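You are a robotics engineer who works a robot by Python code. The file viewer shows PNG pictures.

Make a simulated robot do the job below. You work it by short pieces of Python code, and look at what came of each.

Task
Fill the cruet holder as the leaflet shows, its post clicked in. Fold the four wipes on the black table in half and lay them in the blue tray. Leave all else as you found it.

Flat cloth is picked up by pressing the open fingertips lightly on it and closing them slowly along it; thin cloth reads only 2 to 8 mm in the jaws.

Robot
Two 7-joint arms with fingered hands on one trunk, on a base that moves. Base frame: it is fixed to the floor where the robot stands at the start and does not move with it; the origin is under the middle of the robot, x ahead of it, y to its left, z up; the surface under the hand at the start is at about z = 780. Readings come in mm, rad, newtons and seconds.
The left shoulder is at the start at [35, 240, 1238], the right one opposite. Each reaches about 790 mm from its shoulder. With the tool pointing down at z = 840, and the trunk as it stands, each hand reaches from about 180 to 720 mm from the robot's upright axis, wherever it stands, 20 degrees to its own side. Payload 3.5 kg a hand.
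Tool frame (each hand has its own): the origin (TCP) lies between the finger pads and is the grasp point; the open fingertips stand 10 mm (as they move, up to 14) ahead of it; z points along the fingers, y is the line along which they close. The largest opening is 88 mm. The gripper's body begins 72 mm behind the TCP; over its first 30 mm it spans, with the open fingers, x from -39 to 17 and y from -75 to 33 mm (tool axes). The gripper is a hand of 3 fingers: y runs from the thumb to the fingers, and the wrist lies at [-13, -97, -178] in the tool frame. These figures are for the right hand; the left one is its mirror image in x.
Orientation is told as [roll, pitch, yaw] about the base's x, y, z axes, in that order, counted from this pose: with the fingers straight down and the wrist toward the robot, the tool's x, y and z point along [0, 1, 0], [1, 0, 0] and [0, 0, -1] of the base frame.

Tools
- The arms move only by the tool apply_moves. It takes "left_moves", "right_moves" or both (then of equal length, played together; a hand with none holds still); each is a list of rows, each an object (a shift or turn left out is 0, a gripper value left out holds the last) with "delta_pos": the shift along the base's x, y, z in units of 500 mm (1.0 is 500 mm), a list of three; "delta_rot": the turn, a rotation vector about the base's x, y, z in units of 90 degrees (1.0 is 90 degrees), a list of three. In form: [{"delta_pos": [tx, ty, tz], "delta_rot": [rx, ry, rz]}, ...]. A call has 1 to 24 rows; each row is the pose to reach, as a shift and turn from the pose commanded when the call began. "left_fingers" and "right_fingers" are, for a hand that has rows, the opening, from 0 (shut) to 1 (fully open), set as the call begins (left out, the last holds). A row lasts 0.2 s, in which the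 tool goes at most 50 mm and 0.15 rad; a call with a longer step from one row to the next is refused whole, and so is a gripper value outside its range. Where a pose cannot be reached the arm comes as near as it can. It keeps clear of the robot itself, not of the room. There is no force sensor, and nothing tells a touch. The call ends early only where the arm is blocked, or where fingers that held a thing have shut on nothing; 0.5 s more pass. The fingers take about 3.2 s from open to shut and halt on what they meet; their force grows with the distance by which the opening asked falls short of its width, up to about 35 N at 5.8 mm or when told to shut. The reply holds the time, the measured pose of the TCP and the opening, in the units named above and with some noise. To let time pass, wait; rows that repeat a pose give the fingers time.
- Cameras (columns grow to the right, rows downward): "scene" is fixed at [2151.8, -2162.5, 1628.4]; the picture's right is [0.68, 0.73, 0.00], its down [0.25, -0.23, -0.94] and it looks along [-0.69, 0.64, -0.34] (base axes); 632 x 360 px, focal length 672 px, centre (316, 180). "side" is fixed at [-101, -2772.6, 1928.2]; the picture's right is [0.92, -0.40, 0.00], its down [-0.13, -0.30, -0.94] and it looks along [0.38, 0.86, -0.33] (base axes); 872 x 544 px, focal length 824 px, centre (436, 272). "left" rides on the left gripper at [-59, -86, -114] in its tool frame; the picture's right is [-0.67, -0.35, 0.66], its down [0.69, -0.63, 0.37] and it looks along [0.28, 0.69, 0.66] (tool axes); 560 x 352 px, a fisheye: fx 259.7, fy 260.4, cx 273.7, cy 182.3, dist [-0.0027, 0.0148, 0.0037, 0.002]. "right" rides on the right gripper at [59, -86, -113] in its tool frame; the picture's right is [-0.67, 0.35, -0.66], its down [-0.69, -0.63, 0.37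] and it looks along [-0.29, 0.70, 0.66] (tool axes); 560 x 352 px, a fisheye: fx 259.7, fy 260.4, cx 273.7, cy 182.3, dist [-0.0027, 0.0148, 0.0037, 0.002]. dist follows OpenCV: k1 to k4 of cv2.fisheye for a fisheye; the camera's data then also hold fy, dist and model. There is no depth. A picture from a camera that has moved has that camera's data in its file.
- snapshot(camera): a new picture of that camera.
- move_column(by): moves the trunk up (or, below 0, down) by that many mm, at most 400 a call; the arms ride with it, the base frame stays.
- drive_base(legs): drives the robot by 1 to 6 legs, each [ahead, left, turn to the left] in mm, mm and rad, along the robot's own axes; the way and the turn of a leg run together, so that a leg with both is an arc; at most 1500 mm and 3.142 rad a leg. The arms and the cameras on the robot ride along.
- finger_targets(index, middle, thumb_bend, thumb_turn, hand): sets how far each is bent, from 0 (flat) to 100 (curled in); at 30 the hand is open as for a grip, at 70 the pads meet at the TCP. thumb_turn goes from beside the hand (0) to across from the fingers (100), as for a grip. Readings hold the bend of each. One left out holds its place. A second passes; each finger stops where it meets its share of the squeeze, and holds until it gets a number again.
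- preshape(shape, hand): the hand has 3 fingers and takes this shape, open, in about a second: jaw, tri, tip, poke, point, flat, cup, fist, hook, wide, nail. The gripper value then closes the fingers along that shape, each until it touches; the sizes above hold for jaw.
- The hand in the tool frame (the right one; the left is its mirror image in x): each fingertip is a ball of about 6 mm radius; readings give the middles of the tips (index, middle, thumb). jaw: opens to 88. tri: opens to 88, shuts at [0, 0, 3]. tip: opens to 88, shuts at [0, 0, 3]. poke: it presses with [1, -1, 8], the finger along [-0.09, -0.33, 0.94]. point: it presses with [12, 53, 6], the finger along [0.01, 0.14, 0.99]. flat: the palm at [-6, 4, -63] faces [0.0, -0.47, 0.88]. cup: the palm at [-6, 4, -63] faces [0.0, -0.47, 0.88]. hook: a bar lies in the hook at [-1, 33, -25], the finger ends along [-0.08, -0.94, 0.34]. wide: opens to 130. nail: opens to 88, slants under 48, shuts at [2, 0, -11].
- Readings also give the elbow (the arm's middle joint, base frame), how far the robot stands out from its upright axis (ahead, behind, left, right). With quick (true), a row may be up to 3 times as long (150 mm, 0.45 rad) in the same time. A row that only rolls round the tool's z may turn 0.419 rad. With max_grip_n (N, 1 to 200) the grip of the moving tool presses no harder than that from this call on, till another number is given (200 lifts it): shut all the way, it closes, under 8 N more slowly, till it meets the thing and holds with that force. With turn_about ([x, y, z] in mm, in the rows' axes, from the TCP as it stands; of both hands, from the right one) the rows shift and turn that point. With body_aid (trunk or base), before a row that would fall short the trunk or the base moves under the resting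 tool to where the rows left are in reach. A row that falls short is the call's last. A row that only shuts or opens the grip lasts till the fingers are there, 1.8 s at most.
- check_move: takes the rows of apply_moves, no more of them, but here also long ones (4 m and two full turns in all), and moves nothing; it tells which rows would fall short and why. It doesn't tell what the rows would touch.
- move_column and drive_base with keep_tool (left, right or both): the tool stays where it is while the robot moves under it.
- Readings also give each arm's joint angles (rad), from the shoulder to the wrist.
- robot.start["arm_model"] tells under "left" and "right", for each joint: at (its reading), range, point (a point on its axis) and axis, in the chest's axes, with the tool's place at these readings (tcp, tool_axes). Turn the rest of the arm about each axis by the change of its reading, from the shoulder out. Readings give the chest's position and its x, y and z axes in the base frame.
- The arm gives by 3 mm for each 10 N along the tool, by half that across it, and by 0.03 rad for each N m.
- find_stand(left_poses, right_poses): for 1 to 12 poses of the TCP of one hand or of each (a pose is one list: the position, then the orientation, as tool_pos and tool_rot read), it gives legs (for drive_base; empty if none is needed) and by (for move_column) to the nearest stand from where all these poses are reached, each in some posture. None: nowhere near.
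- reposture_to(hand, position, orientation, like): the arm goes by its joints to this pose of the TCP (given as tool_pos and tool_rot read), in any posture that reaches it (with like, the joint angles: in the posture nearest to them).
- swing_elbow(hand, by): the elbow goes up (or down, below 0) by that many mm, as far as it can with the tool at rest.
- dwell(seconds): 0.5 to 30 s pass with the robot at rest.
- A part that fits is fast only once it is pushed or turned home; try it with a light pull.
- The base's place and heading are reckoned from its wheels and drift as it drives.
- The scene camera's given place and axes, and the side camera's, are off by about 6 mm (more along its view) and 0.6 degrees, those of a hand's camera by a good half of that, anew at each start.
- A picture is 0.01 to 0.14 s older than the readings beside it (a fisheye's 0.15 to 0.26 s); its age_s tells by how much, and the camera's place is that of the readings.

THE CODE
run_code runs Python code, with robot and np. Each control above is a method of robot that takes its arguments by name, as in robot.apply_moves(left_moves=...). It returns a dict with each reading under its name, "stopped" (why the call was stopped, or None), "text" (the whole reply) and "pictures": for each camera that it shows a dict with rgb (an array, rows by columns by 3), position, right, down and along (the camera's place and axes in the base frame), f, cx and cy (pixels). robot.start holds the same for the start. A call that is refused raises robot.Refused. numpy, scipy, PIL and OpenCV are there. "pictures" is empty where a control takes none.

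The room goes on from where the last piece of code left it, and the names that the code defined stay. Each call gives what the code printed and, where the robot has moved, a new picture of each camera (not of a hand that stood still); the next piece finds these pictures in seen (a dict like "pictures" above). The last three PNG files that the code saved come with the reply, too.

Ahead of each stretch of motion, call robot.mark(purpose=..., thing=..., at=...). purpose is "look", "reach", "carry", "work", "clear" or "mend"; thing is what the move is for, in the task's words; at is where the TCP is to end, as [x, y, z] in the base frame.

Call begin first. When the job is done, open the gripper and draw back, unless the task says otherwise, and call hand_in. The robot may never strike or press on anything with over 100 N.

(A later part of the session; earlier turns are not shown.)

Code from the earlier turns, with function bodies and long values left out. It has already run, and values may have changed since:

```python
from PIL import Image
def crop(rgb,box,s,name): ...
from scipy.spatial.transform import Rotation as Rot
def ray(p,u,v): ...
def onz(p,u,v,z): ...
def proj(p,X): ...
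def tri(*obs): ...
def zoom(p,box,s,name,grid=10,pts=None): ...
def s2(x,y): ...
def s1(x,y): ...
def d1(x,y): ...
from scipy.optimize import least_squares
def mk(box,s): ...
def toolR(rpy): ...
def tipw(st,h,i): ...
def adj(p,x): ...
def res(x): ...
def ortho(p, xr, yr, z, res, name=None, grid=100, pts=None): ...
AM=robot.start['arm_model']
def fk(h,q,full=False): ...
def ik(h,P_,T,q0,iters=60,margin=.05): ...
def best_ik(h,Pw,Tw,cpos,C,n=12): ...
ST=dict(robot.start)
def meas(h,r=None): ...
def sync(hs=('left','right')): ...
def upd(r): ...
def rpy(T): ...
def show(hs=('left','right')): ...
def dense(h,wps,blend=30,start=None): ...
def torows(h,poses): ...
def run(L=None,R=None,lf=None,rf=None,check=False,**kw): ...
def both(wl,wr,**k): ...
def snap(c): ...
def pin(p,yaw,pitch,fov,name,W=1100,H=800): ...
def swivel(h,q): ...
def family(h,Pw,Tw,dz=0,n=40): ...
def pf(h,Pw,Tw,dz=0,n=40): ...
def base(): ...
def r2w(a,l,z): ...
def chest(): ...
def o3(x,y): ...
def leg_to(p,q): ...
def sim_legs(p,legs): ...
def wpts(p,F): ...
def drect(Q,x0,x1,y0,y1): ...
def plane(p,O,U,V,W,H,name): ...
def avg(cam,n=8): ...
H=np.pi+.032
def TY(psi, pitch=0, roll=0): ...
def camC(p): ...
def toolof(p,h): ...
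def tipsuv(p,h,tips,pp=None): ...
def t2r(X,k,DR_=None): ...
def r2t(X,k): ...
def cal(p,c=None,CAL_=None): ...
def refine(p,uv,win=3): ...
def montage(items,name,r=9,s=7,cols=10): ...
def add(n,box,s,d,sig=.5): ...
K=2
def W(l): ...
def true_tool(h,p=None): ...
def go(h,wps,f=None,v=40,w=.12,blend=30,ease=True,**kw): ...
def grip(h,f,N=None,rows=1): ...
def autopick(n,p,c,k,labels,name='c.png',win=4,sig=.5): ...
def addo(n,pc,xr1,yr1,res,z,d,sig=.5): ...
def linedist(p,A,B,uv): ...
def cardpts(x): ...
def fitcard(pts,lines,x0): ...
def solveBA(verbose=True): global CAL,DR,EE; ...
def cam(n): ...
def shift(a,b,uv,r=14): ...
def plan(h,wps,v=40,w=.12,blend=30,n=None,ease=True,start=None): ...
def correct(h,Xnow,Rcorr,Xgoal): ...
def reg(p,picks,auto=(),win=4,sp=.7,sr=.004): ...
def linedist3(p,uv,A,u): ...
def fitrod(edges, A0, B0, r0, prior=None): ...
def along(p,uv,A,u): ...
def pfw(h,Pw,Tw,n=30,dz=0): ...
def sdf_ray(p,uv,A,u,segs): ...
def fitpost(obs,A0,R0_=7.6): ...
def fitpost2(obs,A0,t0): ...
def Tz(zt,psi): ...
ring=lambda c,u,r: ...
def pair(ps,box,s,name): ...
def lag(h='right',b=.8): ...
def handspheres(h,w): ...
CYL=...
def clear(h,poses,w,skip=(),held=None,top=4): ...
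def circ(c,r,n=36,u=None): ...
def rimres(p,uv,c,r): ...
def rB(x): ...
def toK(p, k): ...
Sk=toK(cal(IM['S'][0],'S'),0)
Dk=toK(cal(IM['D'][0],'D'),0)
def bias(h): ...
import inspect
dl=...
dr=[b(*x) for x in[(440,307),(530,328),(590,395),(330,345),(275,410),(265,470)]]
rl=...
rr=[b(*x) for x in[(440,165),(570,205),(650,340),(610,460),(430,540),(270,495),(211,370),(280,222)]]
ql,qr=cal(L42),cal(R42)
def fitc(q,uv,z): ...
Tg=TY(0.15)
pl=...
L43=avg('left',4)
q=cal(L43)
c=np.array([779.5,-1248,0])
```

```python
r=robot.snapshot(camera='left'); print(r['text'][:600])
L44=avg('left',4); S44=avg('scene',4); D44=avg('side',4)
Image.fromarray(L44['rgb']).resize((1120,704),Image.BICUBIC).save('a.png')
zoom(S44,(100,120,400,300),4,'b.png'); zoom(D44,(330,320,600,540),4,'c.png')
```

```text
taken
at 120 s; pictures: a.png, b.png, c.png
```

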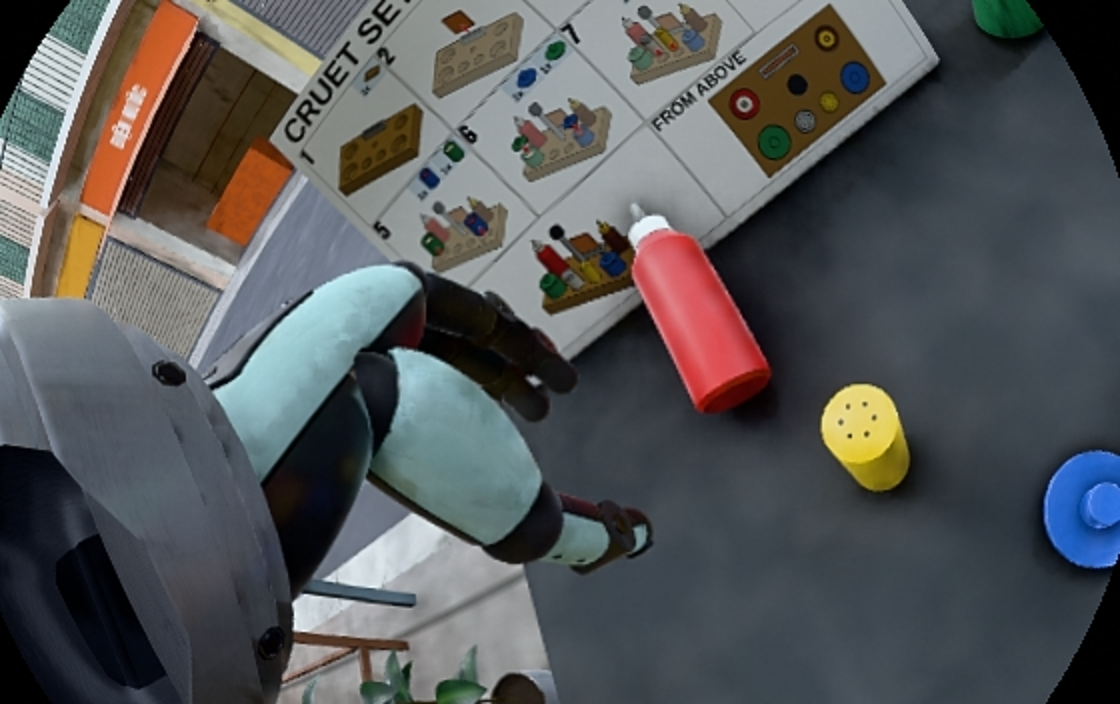

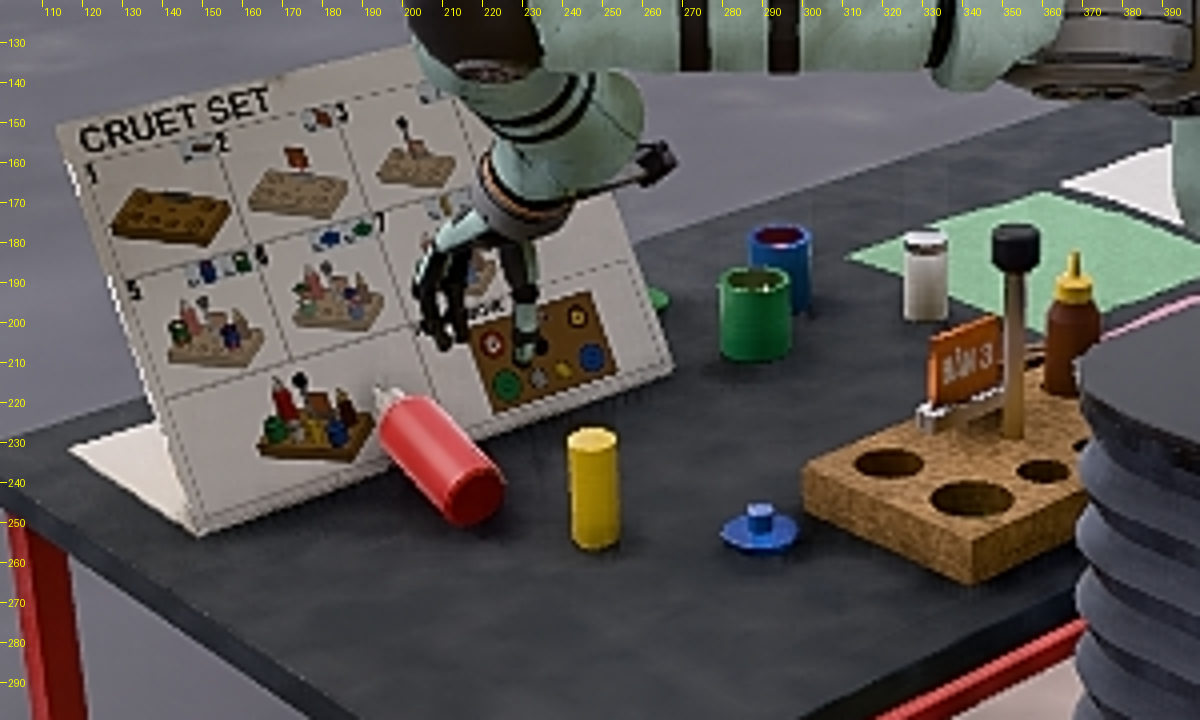

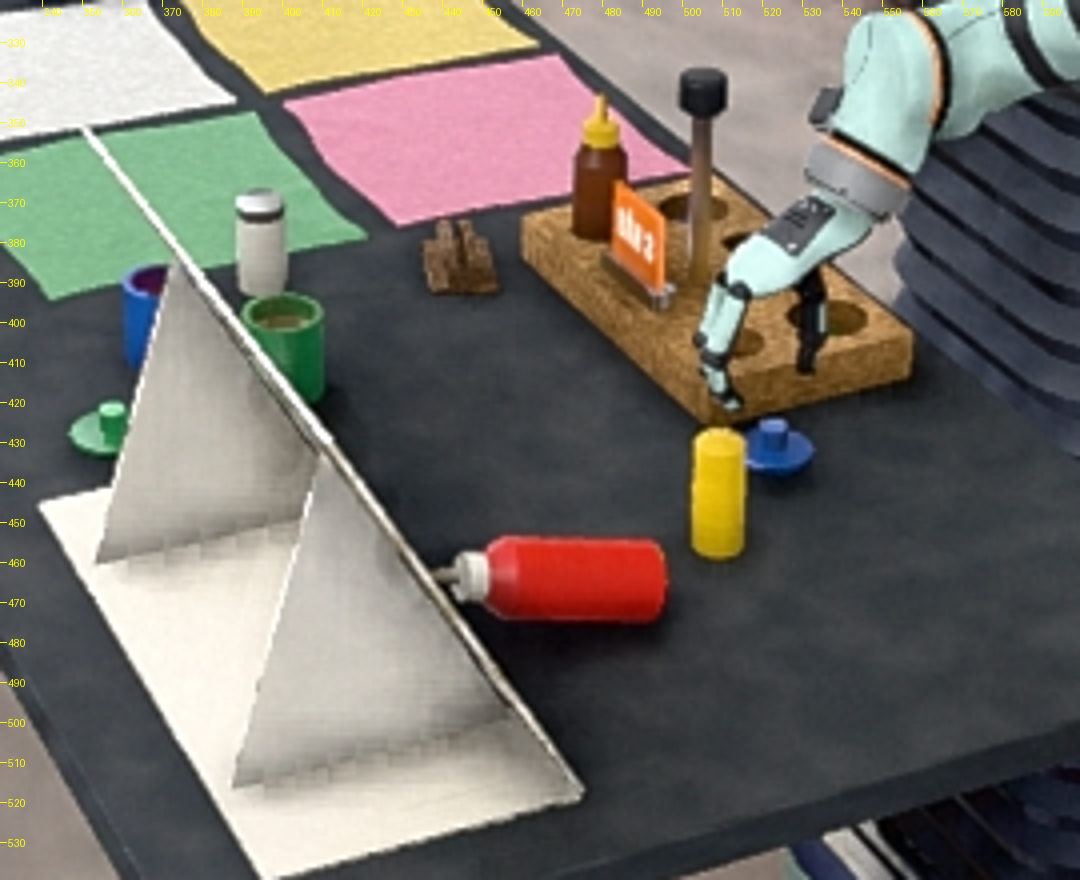

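```python
print(ST.get('text','')[:900])
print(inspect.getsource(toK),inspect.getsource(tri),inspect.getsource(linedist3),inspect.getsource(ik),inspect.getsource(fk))
ql=cal(L44)
zoom(L44,(295,85,405,220),8,'a.png')
qs=toK(cal(S44),K); qd=toK(cal(D44),K)
lf=[W(k) for k in('leaf_tl','leaf_tr','leaf_bl','leaf_br','leaf_back','leaf_back2')]
zoom(S44,(105,115,285,265),6,'b.png',pts=proj(qs,np.array(lf)))
zoom(D44,(420,435,510,490),12,'c.png')
```

```text
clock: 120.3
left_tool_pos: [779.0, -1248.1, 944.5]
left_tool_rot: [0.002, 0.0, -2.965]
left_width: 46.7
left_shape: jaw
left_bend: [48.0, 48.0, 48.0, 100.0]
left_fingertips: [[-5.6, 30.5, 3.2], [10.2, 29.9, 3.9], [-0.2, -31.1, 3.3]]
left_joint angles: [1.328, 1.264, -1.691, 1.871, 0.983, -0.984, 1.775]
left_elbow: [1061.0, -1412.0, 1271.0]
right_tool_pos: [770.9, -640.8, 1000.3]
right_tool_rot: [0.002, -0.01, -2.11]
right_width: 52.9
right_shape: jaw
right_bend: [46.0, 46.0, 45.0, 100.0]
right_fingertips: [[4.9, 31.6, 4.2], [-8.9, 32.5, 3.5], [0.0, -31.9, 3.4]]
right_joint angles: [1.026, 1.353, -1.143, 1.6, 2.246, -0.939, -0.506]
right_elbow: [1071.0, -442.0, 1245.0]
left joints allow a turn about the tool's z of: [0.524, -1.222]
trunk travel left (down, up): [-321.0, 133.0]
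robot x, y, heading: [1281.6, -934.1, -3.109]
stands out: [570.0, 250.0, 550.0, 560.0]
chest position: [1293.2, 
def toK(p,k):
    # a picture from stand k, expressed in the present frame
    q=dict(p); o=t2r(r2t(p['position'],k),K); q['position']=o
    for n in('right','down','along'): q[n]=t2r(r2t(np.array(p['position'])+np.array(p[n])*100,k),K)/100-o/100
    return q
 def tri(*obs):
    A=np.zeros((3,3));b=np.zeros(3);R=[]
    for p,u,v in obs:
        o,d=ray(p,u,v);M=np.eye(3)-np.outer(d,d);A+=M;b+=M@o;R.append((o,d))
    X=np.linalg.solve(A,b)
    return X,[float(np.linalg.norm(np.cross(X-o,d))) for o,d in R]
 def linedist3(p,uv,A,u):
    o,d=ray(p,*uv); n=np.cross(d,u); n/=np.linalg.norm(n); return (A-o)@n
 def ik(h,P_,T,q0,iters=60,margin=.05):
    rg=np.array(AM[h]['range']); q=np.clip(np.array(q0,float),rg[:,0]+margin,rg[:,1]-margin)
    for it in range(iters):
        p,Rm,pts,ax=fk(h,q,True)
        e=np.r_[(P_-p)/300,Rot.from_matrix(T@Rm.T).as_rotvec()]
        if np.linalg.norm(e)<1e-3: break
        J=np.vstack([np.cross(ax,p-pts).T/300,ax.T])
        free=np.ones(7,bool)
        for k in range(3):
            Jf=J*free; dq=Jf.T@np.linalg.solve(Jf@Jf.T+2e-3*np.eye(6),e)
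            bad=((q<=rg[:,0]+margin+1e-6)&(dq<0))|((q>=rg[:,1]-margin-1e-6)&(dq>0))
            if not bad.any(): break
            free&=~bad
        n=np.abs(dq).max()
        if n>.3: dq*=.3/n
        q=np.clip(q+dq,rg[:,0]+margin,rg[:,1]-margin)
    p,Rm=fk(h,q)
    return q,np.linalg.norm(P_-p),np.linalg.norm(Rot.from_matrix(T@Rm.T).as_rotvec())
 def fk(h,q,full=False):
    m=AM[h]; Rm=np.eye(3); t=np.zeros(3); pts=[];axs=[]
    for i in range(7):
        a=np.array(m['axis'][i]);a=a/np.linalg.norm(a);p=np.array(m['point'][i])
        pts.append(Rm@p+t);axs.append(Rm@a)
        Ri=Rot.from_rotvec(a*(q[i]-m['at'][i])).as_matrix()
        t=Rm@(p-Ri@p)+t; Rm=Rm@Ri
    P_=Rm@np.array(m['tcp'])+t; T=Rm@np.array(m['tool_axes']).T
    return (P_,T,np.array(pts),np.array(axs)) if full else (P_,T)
at 120 s; pictures: a.png, b.png, c.png
```

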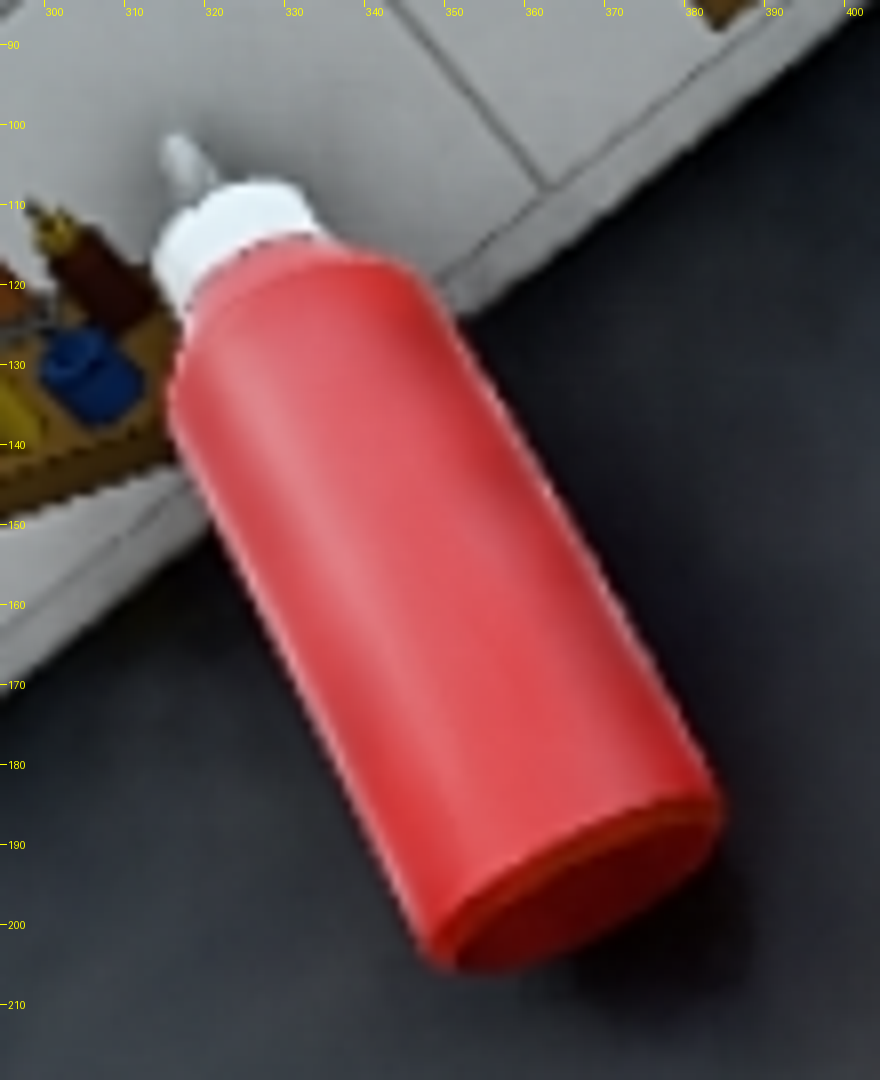

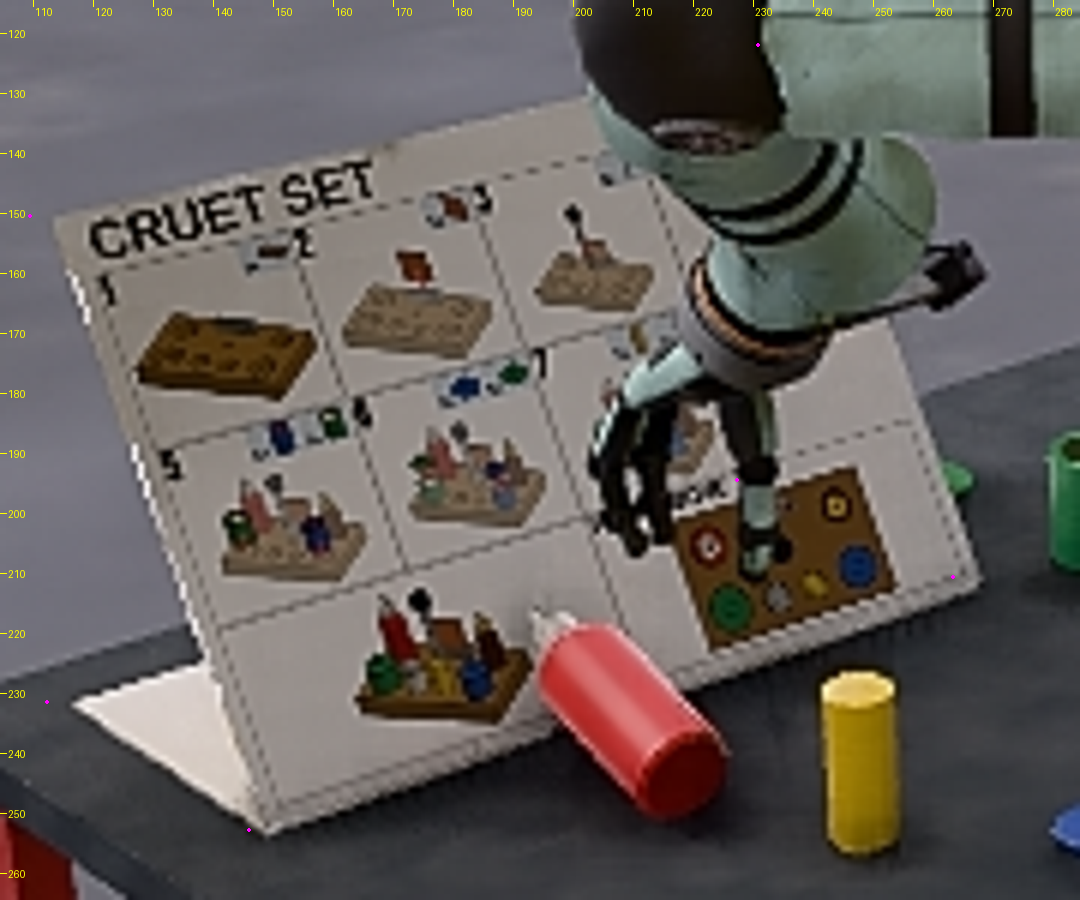

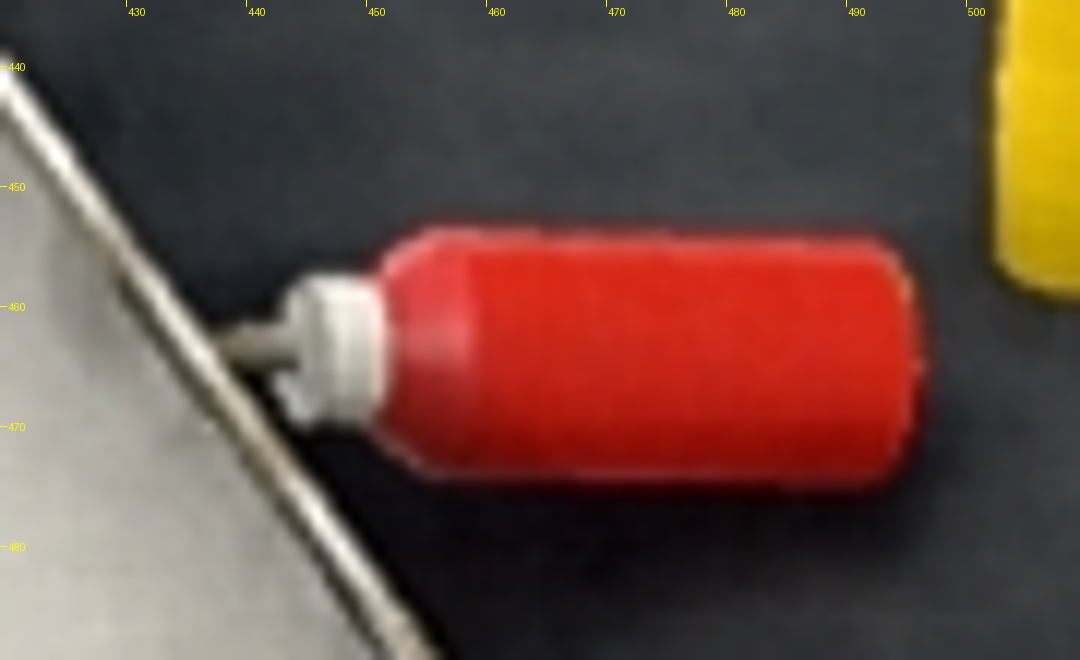

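```python
qs=dict(Sk); qs['rgb']=S44['rgb']; qd=dict(Dk); qd['rgb']=D44['rgb']
a=mk((295,85,405,220),8); b=mk((105,115,285,265),6); c=mk((420,435,510,490),12)
print('tip',tri((ql,*a(175,140)),(qs,*b(534,612))))
print('foot',tri((ql,*a(583,888)),(qs,*b(682,778)),(qd,*c(880,362))))
eL=[a(*x) for x in[(185,450),(285,660),(400,910),(460,330),(560,495),(690,745)]]
eS=[b(*x) for x in[(548,700),(625,785),(635,645),(705,725)]]
eD=[c(*x) for x in[(460,230),(860,238),(460,479),(860,487)]]
def res(e):
    F=e[:3]; u=np.array([-np.cos(e[4])*np.cos(e[3]),np.cos(e[4])*np.sin(e[3]),np.sin(e[4])]); r_=e[5]
    o=[(abs(linedist3(ql,x,F,u))-r_)/.4 for x in eL]+[(abs(linedist3(qs,x,F,u))-r_)/1.5 for x in eS]+[(abs(linedist3(qd,x,F,u))-r_)/1.5 for x in eD]
    o+=list(proj(ql,F)-a(583,888))+list(proj(ql,F+u*151)-a(175,136))
    o+=[(F[2]-r_*np.cos(e[4])-779)/.7,(r_-23)/.5]
    return np.array(o)
s=least_squares(res,[730,-1240,801,.1,.25,23]); print(s.x,np.round(s.fun,1))
e=s.x; RF=e[:3].copy(); RU=np.array([-np.cos(e[4])*np.cos(e[3]),np.cos(e[4])*np.sin(e[3]),np.sin(e[4])]); print(RF,RU,RF+151*RU)
zoom(qs,(105,115,285,265),6,'b.png',pts=proj(qs,np.r_[np.array(lf),circ(RF,23,16,RU),circ(RF+100*RU,23,16,RU)]))
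zoom(ql,(295,85,405,220),8,'a.png',pts=proj(ql,np.r_[circ(RF,23,24,RU),circ(RF+100*RU,23,24,RU),circ(RF+128*RU,14,24,RU),[RF+151*RU]]))
print(AM['left']['range'])
```

```text
tip (array([  571.2, -1210.2,   835. ]), [0.18948179255151543, 0.18948179255135292])
foot (array([  716.8, -1222.9,   802.7]), [1.8037248417946101, 0.9148125631203546, 1.4749379639378954])
[  715.9 -1222.6   802.7     0.1     0.2    24. ] [ 0.   0.4  0.4 -0.3  1.3 -0.5 -0.4 -0.9  0.3 -0.6  0.2  0.6  0.5  0.6 -0.6  0.8  0.2 -0.7  0.4  2. ]
[  715.9 -1222.6   802.7] [-1.   0.1  0.2] [  569.  -1209.1   834.9]
[[-1.15192, 2.96706], [-0.40143, 2.56563], [-2.56563, 2.56563], [0.03491, 2.51327], [-2.86234, 2.86234], [-2.86234, 2.86234], [-3.00197, 3.00197]]
at 120 s; pictures: b.png, a.png
```

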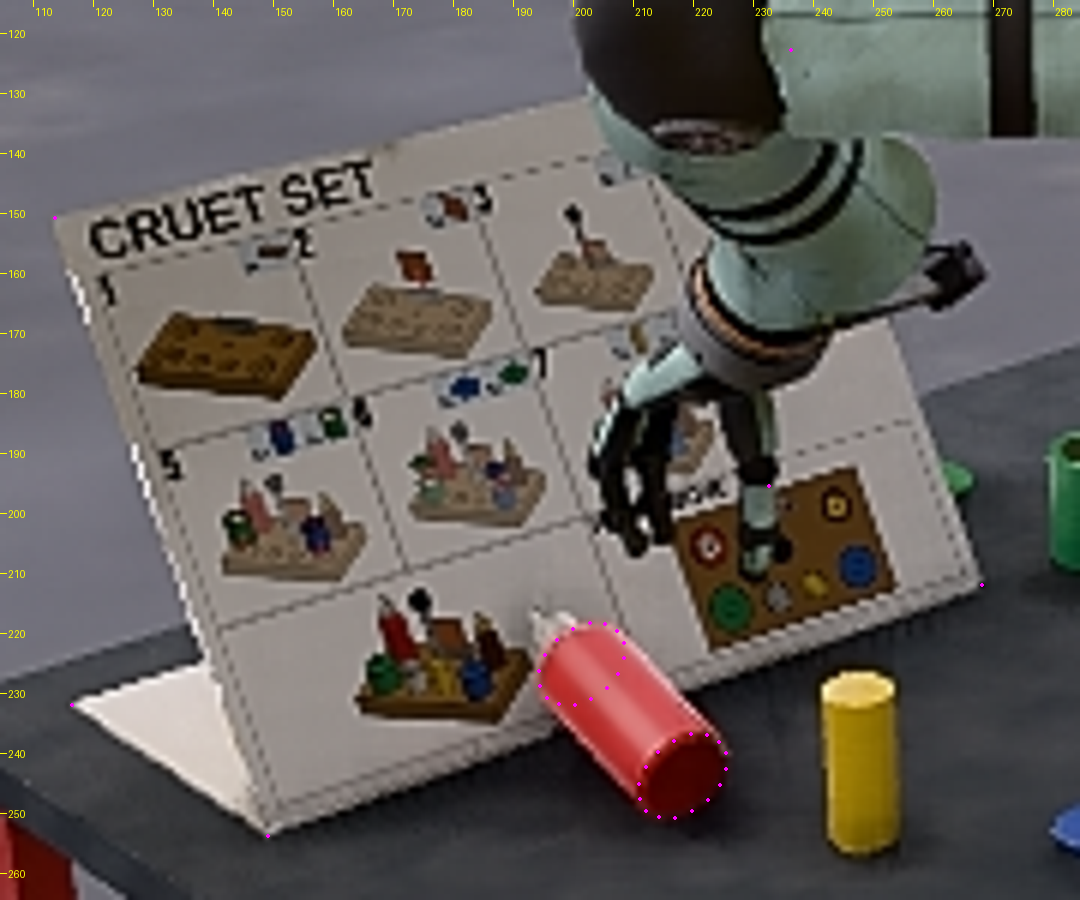

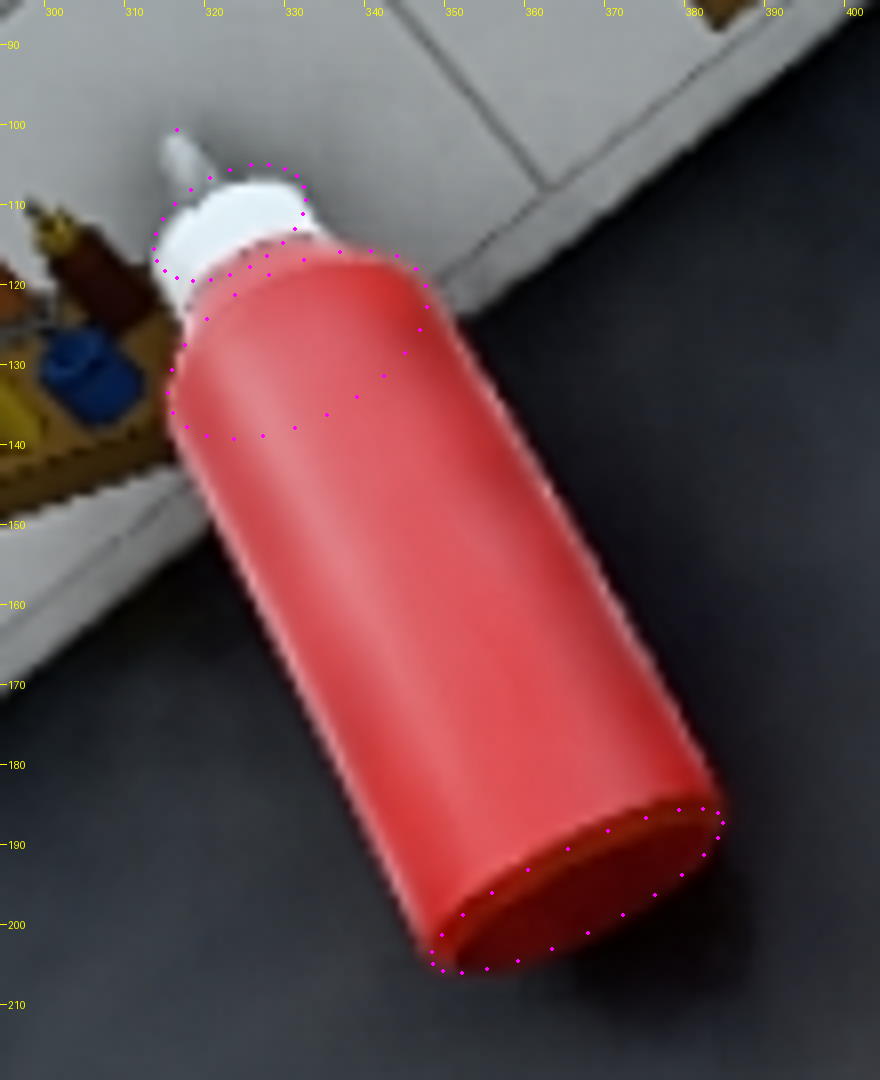

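```python
np.set_printoptions(precision=2,suppress=True,linewidth=170)
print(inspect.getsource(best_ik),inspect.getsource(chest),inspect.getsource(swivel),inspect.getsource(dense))
P_,T_,pts,ax=fk('left',ST['left_joint angles'],True); print(pts,P_); print(np.linalg.norm(pts[3]-pts[1]),np.linalg.norm(pts[5]-pts[3]),np.linalg.norm(P_-pts[5]), T_.T@(pts[5]-P_), T_.T@ax[6])
print(chest())
```

```text
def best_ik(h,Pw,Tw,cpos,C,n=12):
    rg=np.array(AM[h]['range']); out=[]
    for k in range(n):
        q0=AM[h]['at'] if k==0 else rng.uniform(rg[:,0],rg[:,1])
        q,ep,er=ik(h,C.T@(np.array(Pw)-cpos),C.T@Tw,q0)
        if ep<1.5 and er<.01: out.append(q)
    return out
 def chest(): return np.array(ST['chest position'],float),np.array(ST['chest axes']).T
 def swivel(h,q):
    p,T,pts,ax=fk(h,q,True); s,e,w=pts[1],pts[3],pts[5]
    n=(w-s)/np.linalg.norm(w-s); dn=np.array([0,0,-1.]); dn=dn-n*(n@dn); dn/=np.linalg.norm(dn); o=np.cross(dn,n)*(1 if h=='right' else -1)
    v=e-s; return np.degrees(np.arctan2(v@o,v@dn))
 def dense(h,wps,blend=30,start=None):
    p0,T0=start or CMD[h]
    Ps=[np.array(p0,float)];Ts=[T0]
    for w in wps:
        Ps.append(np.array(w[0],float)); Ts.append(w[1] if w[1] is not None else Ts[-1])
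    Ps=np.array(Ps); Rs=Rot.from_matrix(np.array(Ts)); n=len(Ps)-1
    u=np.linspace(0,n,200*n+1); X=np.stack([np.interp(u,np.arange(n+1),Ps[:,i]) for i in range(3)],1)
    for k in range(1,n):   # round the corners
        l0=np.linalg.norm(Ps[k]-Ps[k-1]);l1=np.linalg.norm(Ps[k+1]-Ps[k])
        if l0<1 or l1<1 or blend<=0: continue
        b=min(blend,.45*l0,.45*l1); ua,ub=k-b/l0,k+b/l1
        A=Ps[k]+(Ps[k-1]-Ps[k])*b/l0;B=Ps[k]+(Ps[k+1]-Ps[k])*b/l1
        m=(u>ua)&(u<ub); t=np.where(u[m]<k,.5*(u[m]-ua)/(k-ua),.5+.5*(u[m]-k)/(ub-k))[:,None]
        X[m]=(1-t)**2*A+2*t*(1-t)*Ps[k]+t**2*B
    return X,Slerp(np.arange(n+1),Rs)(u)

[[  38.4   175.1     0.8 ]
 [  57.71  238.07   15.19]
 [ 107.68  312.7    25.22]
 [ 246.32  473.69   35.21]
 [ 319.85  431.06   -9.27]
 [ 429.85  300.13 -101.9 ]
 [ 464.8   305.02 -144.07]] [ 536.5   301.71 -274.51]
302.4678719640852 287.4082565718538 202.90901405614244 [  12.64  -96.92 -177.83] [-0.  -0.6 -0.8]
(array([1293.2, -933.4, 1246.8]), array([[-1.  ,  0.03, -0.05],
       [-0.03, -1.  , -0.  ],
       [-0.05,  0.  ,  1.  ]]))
at 120 s; pictures: none, as the robot has not moved
```

```python
HR=W('h_red')
nU=np.array([0,0,1.])-RU*RU[2]; nU/=np.linalg.norm(nU); lU=np.cross(nU,RU)
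def Gr(beta,gam,side):
    beta,gam=np.radians([beta,gam])
    z=-(nU*np.cos(gam)+lU*np.sin(gam))*np.sin(beta)-RU*np.cos(beta); y=side*(lU*np.cos(gam)-nU*np.sin(gam))
    return np.array([np.cross(y,z),y,z]).T
Rup=Rot.align_vectors([[0,0,1.]],[RU])[0].as_matrix()
def Fin(T,phi): return Rot.from_euler('z',np.radians(phi)).as_matrix()@Rup@T
cp,CC=chest(); rg=np.array(AM['left']['range'])
def sols(h,P,T,dz,n=14):
    out=best_ik(h,P,T,cp+[0,0,dz],CC,n); rg=np.array(AM[h]['range'])
    return sorted([(round(swivel(h,q)),round(float(np.minimum(q-rg[:,0],rg[:,1]-q).min()),2),q) for q in out if q[5]<.3],key=lambda t:t[0])
PG=RF+58*RU
for side in(1,-1):
  for beta in(90,75):
    for gam in(-20,0,20):
      T=Gr(beta,gam,side)
      for dz in(-120,-200):
        s_=sols('left',PG,T,dz,10)
        print(side,beta,gam,dz,[(a_,b_) for a_,b_,_ in s_][::2], s_[len(s_)//2][2] if s_ else '')
```

```text
1 90 -20 -120 [(-115, 0.14), (12, 0.42)] [ 1.04 -0.15  0.44  0.68 -0.78 -1.73  2.29]
1 90 -20 -200 [(-29, 0.15), (32, 0.36)] [ 1.05  0.19 -0.36  0.92  0.38 -2.36  2.64]
1 90 0 -120 [(-117, 0.14), (5, 0.46)] [ 0.93  0.06  0.09  0.94  0.05 -1.94  2.23]
1 90 0 -200 [(-107, 0.13), (-1, 0.42), (85, 0.1)] [ 1.01  0.02  0.21  1.09  0.06 -2.15  2.17]
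1 90 20 -120 [(-17, 0.39), (-2, 0.5)] [ 0.93  0.1   0.28  1.    0.33 -1.95  2.05]
1 90 20 -200 [(-11, 0.45)] [ 1.74  0.79 -2.03  1.13  2.07 -1.23  2.49]
1 75 -20 -120 [] 
1 75 -20 -200 [] 
1 75 0 -120 [(-108, 0.24), (-81, 0.07), (9, 0.24)] [ 1.4   0.18 -1.45  0.11  1.58 -1.72  2.27]
1 75 0 -200 [(-2, 0.48)] [ 1.78  0.35 -2.51  0.64  2.58 -1.58  2.36]
1 75 20 -120 [(-33, 0.45), (82, 0.45)] [ 1.31  0.46 -1.13  0.49  1.61 -1.75  2.19]
1 75 20 -200 [(-75, 0.35), (-9, 0.55)] [ 1.26  0.11  0.55  0.69  0.18 -2.2   1.97]
-1 90 -20 -120 [(48, 0.61)] [ 1.33  0.67 -1.44  0.66  2.34 -1.26 -1.26]
-1 90 -20 -200 [(-73, 0.4)] [ 1.15  0.54 -0.34  0.8   1.64 -1.92 -0.9 ]
-1 90 0 -120 [] 
-1 90 0 -200 [(-9, 0.35), (150, 0.23)] [ 1.56  0.62 -2.33  0.38 -2.5  -1.58 -1.61]
-1 90 20 -120 [] 
-1 90 20 -200 [] 
-1 75 -20 -120 [] 
-1 75 -20 -200 [] 
-1 75 0 -120 [] 
-1 75 0 -200 [] 
-1 75 20 -120 [] 
-1 75 20 -200 []
at 120 s; pictures: none, as the robot has not moved
```

```python
def PO(p,T): return [float(x) for x in list(p)+list(rpy(T))]
Tg=Gr(80,20,1)
for phi in(-50,-70,-90,-110):
    Tf=Fin(Tg,phi); print(phi,Tf[:,2],Tf[:,1])
    for dz in(-120,-200):
        s_=sols('left',HR+[0,0,37],Tf,dz,12); print('   ',dz,[(a_,b_) for a_,b_,_ in s_][::2], s_[-1][2] if s_ else '')
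for nm,kw in [('red',dict(left_poses=[PO(PG,Tg),PO(HR+[0,0,37],Fin(Tg,-80))])),
   ('gpot top',dict(right_poses=[PO([604,-877,832],TY(.3))])),
   ('bpot top',dict(right_poses=[PO([541,-799,832],TY(.15))])),
   ('glid top',dict(right_poses=[PO([473,-899,802],TY(.25))])),
   ('glid 30',dict(right_poses=[PO([473,-899,802],TY(.25,.5))]))]:
    r=robot.find_stand(**kw); print(nm,r['text'][:300])
```

```text
-50 [-0.25  0.95 -0.17] [-0.97 -0.25  0.  ]
    -120 [(-27, 0.05), (29, 0.44), (61, 0.05), (142, 0.15)] [ 1.49  0.67 -2.42  2.09 -0.34 -1.69 -1.82]
    -200 [(-24, 0.05), (15, 0.22), (126, 0.19)] [ 1.55  0.93 -2.23  2.32 -0.38 -1.45 -2.1 ]
-70 [ 0.09  0.98 -0.17] [-1.    0.09  0.  ]
    -120 [(-25, 0.06), (58, 0.13), (84, 0.58)] [ 0.7   1.01 -1.33  1.94 -1.66 -0.33 -2.04]
    -200 [(-24, 0.05), (77, 0.05), (85, 0.37)] [ 0.67  1.1  -1.09  2.15 -0.79 -0.15 -2.91]
-90 [ 0.42  0.89 -0.17] [-0.9   0.43  0.  ]
    -120 [(-30, 0.05), (29, 0.78), (96, 0.06)] [ 1.55  0.73 -2.44  1.68 -1.45 -1.21 -1.3 ]
    -200 [(10, 0.56), (82, 0.07)] [ 0.98  1.1  -1.36  1.9  -2.81 -0.46 -0.65]
-110 [ 0.7   0.69 -0.17] [-0.7   0.71  0.  ]
    -120 [(-28, 0.05), (20, 0.55), (69, 0.06)] [ 0.68  0.69 -0.88  1.37  2.81 -1.24  0.09]
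    -200 [(6, 0.5), (41, 0.41), (54, 0.29), (107, 0.12)] [ 1.23  0.97 -1.59  1.6  -2.75 -0.99 -0.39]
red legs: [[75.0, 0.0, 0.0]]
by: -200.0
gpot top legs: []
by: -300.0
bpot top legs: [[75.0, 0.0, 0.0]]
by: -200.0
glid top legs: [[150.0, 75.0, 0.0]]
by: -200.0
glid 30 legs: [[75.0, 75.0, 0.0]]
by: -200.0
at 120 s; pictures: scene, side
```

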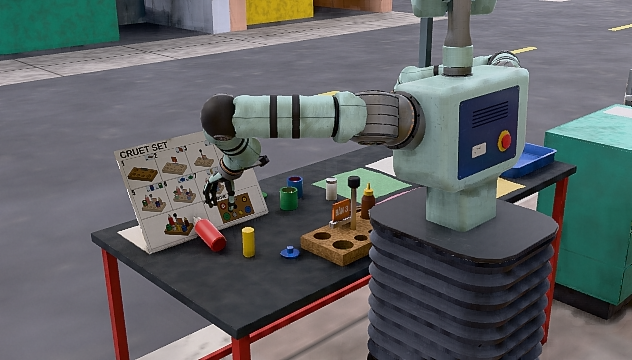

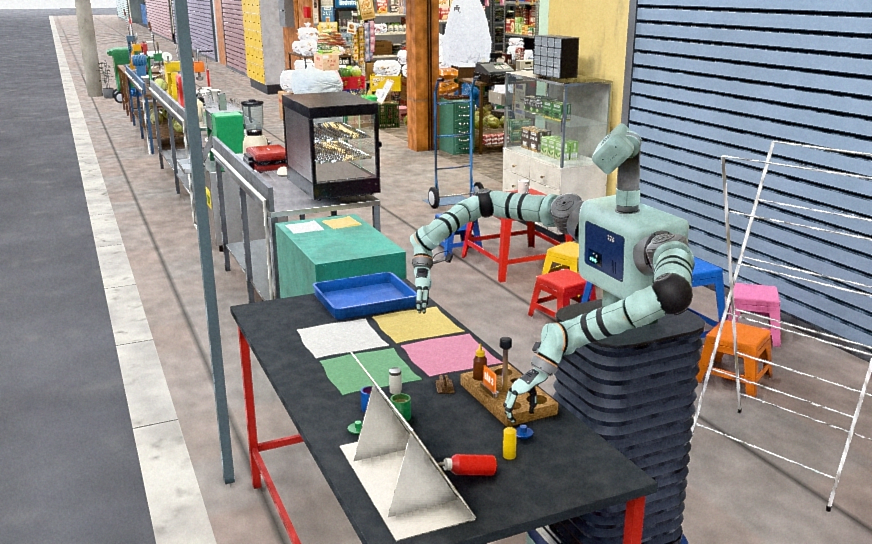

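```python
robot.mark(purpose='mend',thing='red bottle',at=[float(x) for x in PG.round()])
r=upd(robot.move_column(by=-200,keep_tool='both')); print(r['stopped']); show()
print(chest(),ST['stands out'],ST['trunk travel left (down, up)'])
```

```text
None
left pos [779.4, -1247.9, 945.3] rot [0.002, 0.0, -2.965] w 46.7 elb [1085.0, -1446.0, 1136.0] q [1.93, 1.742, -1.436, 2.246, 1.709, -1.438, 1.599] | cmd [  779.5 -1248.    945. ]
right pos [770.7, -641.0, 1001.7] rot [0.002, -0.01, -2.11] w 52.9 elb [1066.0, -425.0, 1118.0] q [1.496, 1.766, -0.887, 1.847, 2.592, -1.391, -0.112] | cmd [ 770. -640. 1000.]
t 123.9 base [1281.7, -934.1, -3.109] chest [1220.6, -935.6, 1035.4] stopped None
(array([1220.6, -935.6, 1035.4]), array([[-0.96,  0.03, -0.29],
       [-0.03, -1.  , -0.01],
       [-0.29,  0.  ,  0.96]])) [570.0, 250.0, 580.0, 580.0] [-121.0, 333.0]
at 124 s; pictures: scene, side
```

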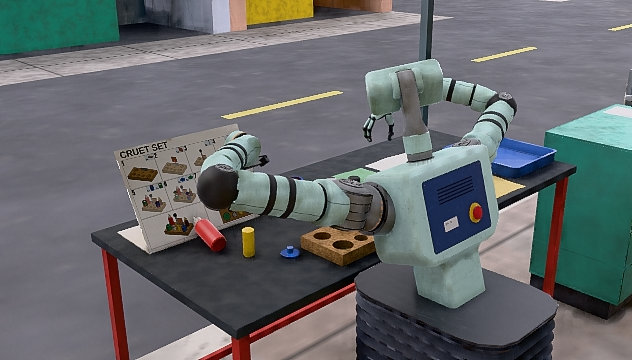

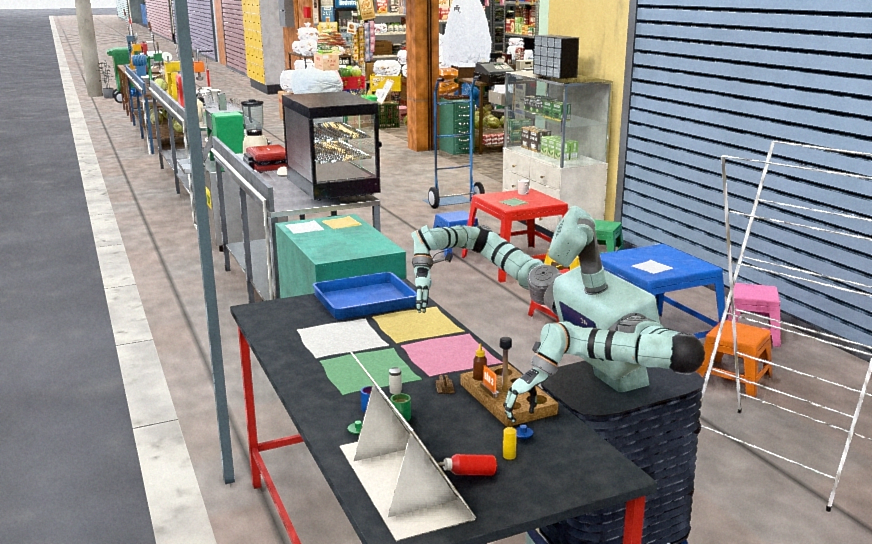

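```python
cp,CC=chest(); CH={0:(np.array([1293.2,-933.4,1246.8]),.05),-200:(cp.copy(),.294)}
def follow(h,poses,q0,cp_=None,CC_=None,show_=3):
    cp_=cp if cp_ is None else cp_; CC_=CC if CC_ is None else CC_
    q=np.array(q0); rg=np.array(AM[h]['range'])
    for i,(p,T) in enumerate(poses):
        q2,ep,er=ik(h,CC_.T@(p-cp_),CC_.T@T,q); dq=np.abs(q2-q).max(); q=q2
        if i%show_==0 or i==len(poses)-1 or ep>1.5: print(i,q,round(ep,1),round(er,3),'dq',round(dq,2),'sw',round(swivel(h,q)),(cp_+CC_@fk(h,q,True)[2][3]).round(0))
    return q
Tg=Gr(75,15,1); Tf=Fin(Tg,-70); print(Tf[:,2],Tf[:,1])
pre=PG-Tg[:,2]*60
p1=plan('left',[(pre+[20,0,30],Tg),(pre,Tg),(PG,Tg)],v=40,w=.13)
q=follow('left',p1,ST['left_joint angles'])
above=HR+[0,0,58+15]
p2=plan('left',[(PG+[15,0,50],Tg),(np.array([790,-1130,960]),Fin(Tg,-45)),(above+[0,0,30],Tf),(above,Tf),(HR+[0,0,37],Tf)],v=30,w=.12,start=(PG,Tg))
q=follow('left',p2,q)
run(L=p1,check=True)
run(L=p1+p2,check=True)
```

```text
[ 0.    0.97 -0.26] [-1.  0.  0.]
0 [ 1.94  1.69 -1.45  2.21  1.72 -1.51  1.72] 0.0 0.0 dq 0.12 sw 98 [ 1066. -1443.  1134.]
3 [ 1.98  1.49 -1.53  2.03  1.85 -1.74  2.15] 0.0 0.0 dq 0.14 sw 102 [ 1012. -1416.  1137.]
6 [ 2.03  1.3  -1.62  1.77  2.03 -1.89  2.48] 0.0 0.0 dq 0.1 sw 107 [  968. -1381.  1140.]
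9 [ 2.06  1.12 -1.72  1.46  2.25 -1.98  2.72] 0.0 0.0 dq 0.11 sw 112 [  932. -1340.  1138.]
12 [ 1.89  0.99 -1.72  1.35  2.1  -1.82  2.7 ] 0.0 0.0 dq 0.04 sw 113 [  906. -1320.  1092.]
13 [ 1.89  0.99 -1.72  1.35  2.09 -1.81  2.71] 0.0 0.0 dq 0.01 sw 114 [  905. -1319.  1090.]
0 [ 1.92  1.01 -1.72  1.39  2.13 -1.85  2.73] 0.0 0.0 dq 0.04 sw 113 [  910. -1323.  1101.]
3 [ 1.98  1.23 -1.65  1.73  2.   -1.73  2.78] 0.0 0.0 dq 0.14 sw 109 [  950. -1368.  1126.]
6 [ 1.9   1.45 -1.54  2.08  1.67 -1.43  2.78] 0.0 0.0 dq 0.12 sw 104 [ 1002. -1414.  1122.]
9 [ 1.77  1.64 -1.47  2.33  1.24 -1.09  2.82] 0.0 0.0 dq 0.16 sw 102 [ 1053. -1444.  1115.]
12 [ 1.17  1.74 -0.96  2.46  0.71 -0.79  2.95] 1.8 0.002 dq 0.48 sw 99 [ 1095. -1464.  1088.]
13 [ 0.74  1.69 -0.54  2.46  0.54 -0.71  2.95] 4.2 0.007 dq 0.44 sw 95 [ 1108. -1471.  1060.]
14 [ 0.36  1.14 -0.    2.46  0.88 -0.91  2.3 ] 3.0 0.006 dq 0.66 sw 61 [ 1127. -1447.   896.]
15 [ 0.35  1.08  0.    2.46  0.92 -0.84  2.16] 8.4 0.016 dq 0.13 sw 58 [ 1131. -1439.   880.]
16 [ 0.36  0.94  0.    2.46  1.05 -0.89  1.97] 15.2 0.03 dq 0.2 sw 51 [ 1128. -1416.   845.]
17 [ 0.37  0.78  0.    2.46  1.16 -0.99  1.8 ] 20.5 0.041 dq 0.17 sw 42 [ 1126. -1384.   809.]
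18 [ 0.37  0.61  0.    2.46  1.26 -1.12  1.66] 24.6 0.05 dq 0.17 sw 33 [ 1126. -1343.   777.]
19 [ 0.37  0.42  0.    2.46  1.33 -1.27  1.55] 27.5 0.056 dq 0.19 sw 23 [ 1130. -1294.   750.]
20 [ 0.35  0.22 -0.    2.46  1.39 -1.44  1.45] 29.0 0.058 dq 0.2 sw 13 [ 1138. -1236.   731.]
21 [ 0.26  0.05 -0.    2.46  1.39 -1.53  1.32] 22.6 0.045 dq 0.17 sw 3 [ 1169. -1189.   722.]
22 [ 0.15 -0.05 -0.    2.46  1.38 -1.55  1.18] 11.2 0.022 dq 0.14 sw -3 [ 1203. -1160.   723.]
23 [ 0.1  -0.1  -0.    2.46  1.37 -1.55  1.12] 4.8 0.009 dq 0.06 sw -6 [ 1218. -1148.   725.]
24 [ 0.09 -0.1  -0.    2.46  1.37 -1.56  1.11] 3.4 0.007 dq 0.01 sw -6 [ 1221. -1145.   726.]
every row is in reach
left fingertips at the last pose, as now bent (base frame): [[651.0, -1245.0, 804.0], [666.0, -1247.0, 804.0], [664.0, -1187.0, 820.0]]
left hand would fall short: row 19, 20, 21, 22, 23, 24 (row 19: joint 4 at its end (1 is at the shoulder); short by 20.0 mm and 0.052 rad; another posture of the arm reaches the last pose; with body_aid the robot looks for a place from which the rows are in reach)
left fingertips at the last pose, as now bent (base frame): [[860.0, -988.0, 857.0], [860.0, -991.0, 842.0], [921.0, -990.0, 852.0]]
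at 124 s; pictures: scene, side
```

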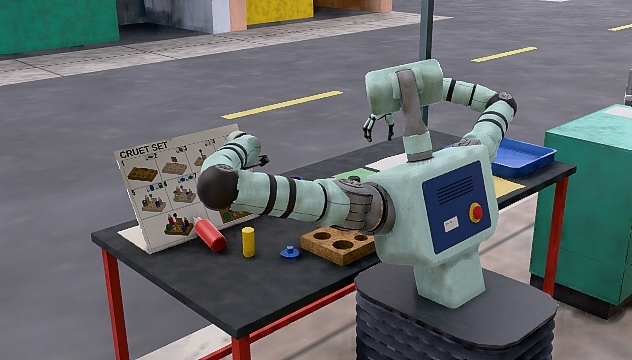

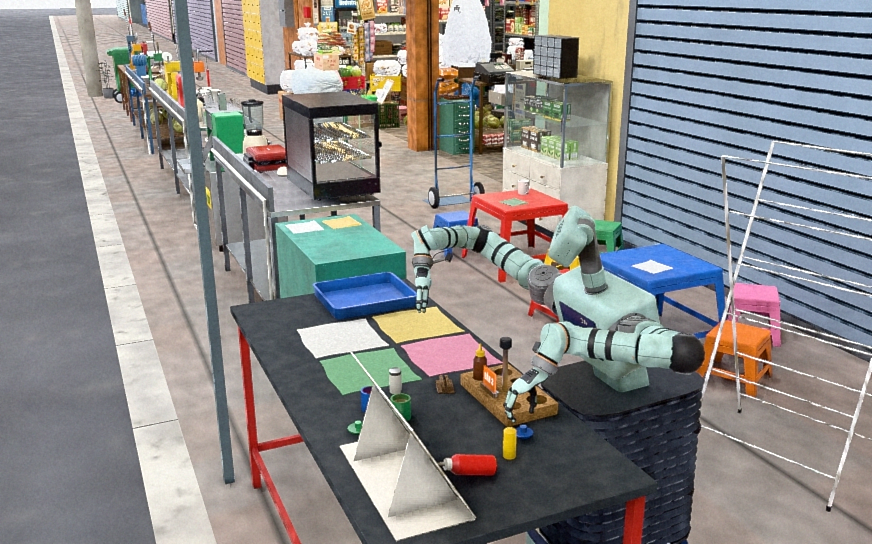

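```python
del CYL['red'],CYL['redcap']
CYL['blid']=(np.array([866,-1088.]),27,779,808)
def chest_at(dz):
    t=dz/-200; a_=.05+t*(.294-.05); p=CH[0][0]+t*(CH[-200][0]-CH[0][0])
    return p,Rot.from_euler('z',H).as_matrix()@Rot.from_euler('y',a_).as_matrix()
print(chest_at(-200)[1]-CC)
Tg=Gr(75,10,1); PGg=RF+58*RU+Tg[:,2]*4
pre=PGg-Tg[:,2]*55
p1=plan('left',[(pre+[25,0,30],Tg),(pre,Tg),(PGg,Tg)],v=30,w=.12,blend=20)
clear('left',p1,70); print(len(p1),PGg)
q=follow('left',p1,ST['left_joint angles'],show_=8)
for dz,phi in((-100,-70),(-100,-50),(-70,-60)):
    print('---',dz,phi)
    c_,C_=chest_at(dz); Tf=Fin(Tg,phi); st=(PGg+[0,0,200+dz],Tg)
    p2=plan('left',[(np.array([770,-1120,975]),Fin(Tg,phi*.6)),(HR+[0,0,110],Tf),(HR+[0,0,37],Tf)],v=30,w=.12,start=st)
    clear('left',p2,47)
    follow('left',p2,q,c_,C_,4)
```

```text
[[ 0.  0. -0.]
 [-0.  0. -0.]
 [-0. -0. -0.]]
left clearance [('leaflet', (47, 15, 0)), ('yellow', (63, 6, 18)), ('blid', (168, 4, 18)), ('gpot', (224, 15, 38))]
16 [  659.76 -1216.76   811.12]
0 [ 1.94  1.69 -1.45  2.22  1.71 -1.5   1.71] 0.0 0.0 dq 0.11 sw 98 [ 1068. -1444.  1134.]
8 [ 2.06  1.21 -1.69  1.71  2.09 -1.97  2.68] 0.0 0.0 dq 0.09 sw 111 [  949. -1360.  1141.]
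15 [ 1.9   0.95 -1.74  1.35  2.08 -1.88  2.79] 0.0 0.0 dq 0.0 sw 115 [  899. -1308.  1089.]
--- -100 -70
left clearance [('blid', (29, 22, 31)), ('card', (52, 22, 0)), ('knob', (76, 18, 18)), ('post', (77, 19, 18))]
0 [ 1.75  0.85 -1.72  1.23  1.99 -1.76  2.68] 0.2 0.0 dq 0.15 sw 115 [  929. -1295.  1188.]
4 [ 1.7   1.18 -1.65  1.84  1.46 -1.37  2.88] 0.0 0.0 dq 0.15 sw 110 [  985. -1376.  1201.]
8 [ 1.1   1.31 -1.09  2.18  0.84 -1.22  2.95] 0.0 0.0 dq 0.16 sw 93 [ 1050. -1433.  1118.]
12 [ 0.55  1.2  -0.7   2.26  0.09 -0.83  2.95] 0.0 0.0 dq 0.2 sw 79 [ 1117. -1442.  1028.]
16 [ 0.5   1.14 -0.83  2.35 -0.1  -0.61  2.84] 0.0 0.0 dq 0.05 sw 78 [ 1124. -1434.  1005.]
20 [ 0.41  0.96 -0.94  2.2  -0.37 -0.36  2.71] 0.0 0.0 dq 0.11 sw 72 [ 1141. -1405.   952.]
22 [ 0.37  0.92 -0.92  2.15 -0.43 -0.31  2.7 ] 0.0 0.0 dq 0.01 sw 70 [ 1150. -1399.   941.]
--- -100 -50
left clearance [('blid', (36, 21, 31)), ('card', (58, 19, 18)), ('post', (67, 18, 18)), ('knob', (68, 17, 18))]
0 [ 1.75  0.85 -1.72  1.23  1.99 -1.77  2.69] 0.2 0.0 dq 0.14 sw 115 [  929. -1294.  1189.]
4 [ 1.17  1.04 -0.93  1.87  1.39 -1.9   2.95] 0.2 0.001 dq 0.77 sw 81 [  995. -1383.  1086.]
8 [ 0.77  1.07 -0.7   2.23  0.77 -1.58  2.95] 0.1 0.0 dq 0.17 sw 74 [ 1061. -1414.  1026.]
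12 [ 0.46  0.99 -0.65  2.35  0.08 -1.18  2.95] 0.0 0.0 dq 0.1 sw 67 [ 1123. -1412.   970.]
16 [ 0.4   0.89 -0.86  2.45 -0.13 -1.11  2.87] 0.0 0.0 dq 0.06 sw 62 [ 1139. -1392.   937.]
20 [ 0.29  0.79 -1.    2.25 -0.51 -0.87  2.94] 0.0 0.0 dq 0.07 sw 57 [ 1171. -1372.   908.]
21 [ 0.29  0.79 -1.    2.24 -0.53 -0.86  2.94] 0.0 0.0 dq 0.01 sw 57 [ 1172. -1371.   907.]
--- -70 -60
left clearance [('blid', (31, 22, 31)), ('card', (57, 22, 0)), ('knob', (71, 18, 18)), ('post', (72, 19, 18))]
0 [ 1.7   0.8  -1.72  1.14  1.99 -1.75  2.64] 0.0 0.0 dq 0.21 sw 115 [  935. -1284.  1215.]
4 [ 1.66  1.11 -1.69  1.79  1.43 -1.36  2.93] 0.0 0.0 dq 0.16 sw 112 [  986. -1365.  1230.]
8 [ 0.91  1.17 -0.95  2.13  0.76 -1.35  2.95] 0.0 0.0 dq 0.18 sw 85 [ 1059. -1421.  1101.]
12 [ 0.45  1.03 -0.7   2.19 -0.03 -0.91  2.95] 0.0 0.0 dq 0.22 sw 71 [ 1134. -1419.  1014.]
16 [ 0.39  0.98 -0.84  2.29 -0.21 -0.77  2.87] 0.0 0.0 dq 0.04 sw 70 [ 1148. -1410.   993.]
20 [ 0.28  0.82 -0.94  2.13 -0.54 -0.51  2.84] 0.0 0.0 dq 0.13 sw 62 [ 1176. -1379.   950.]
22 [ 0.24  0.78 -0.92  2.07 -0.63 -0.45  2.86] 0.0 0.0 dq 0.01 sw 60 [ 1185. -1372.   941.]
at 124 s; pictures: none, as the robot has not moved
```

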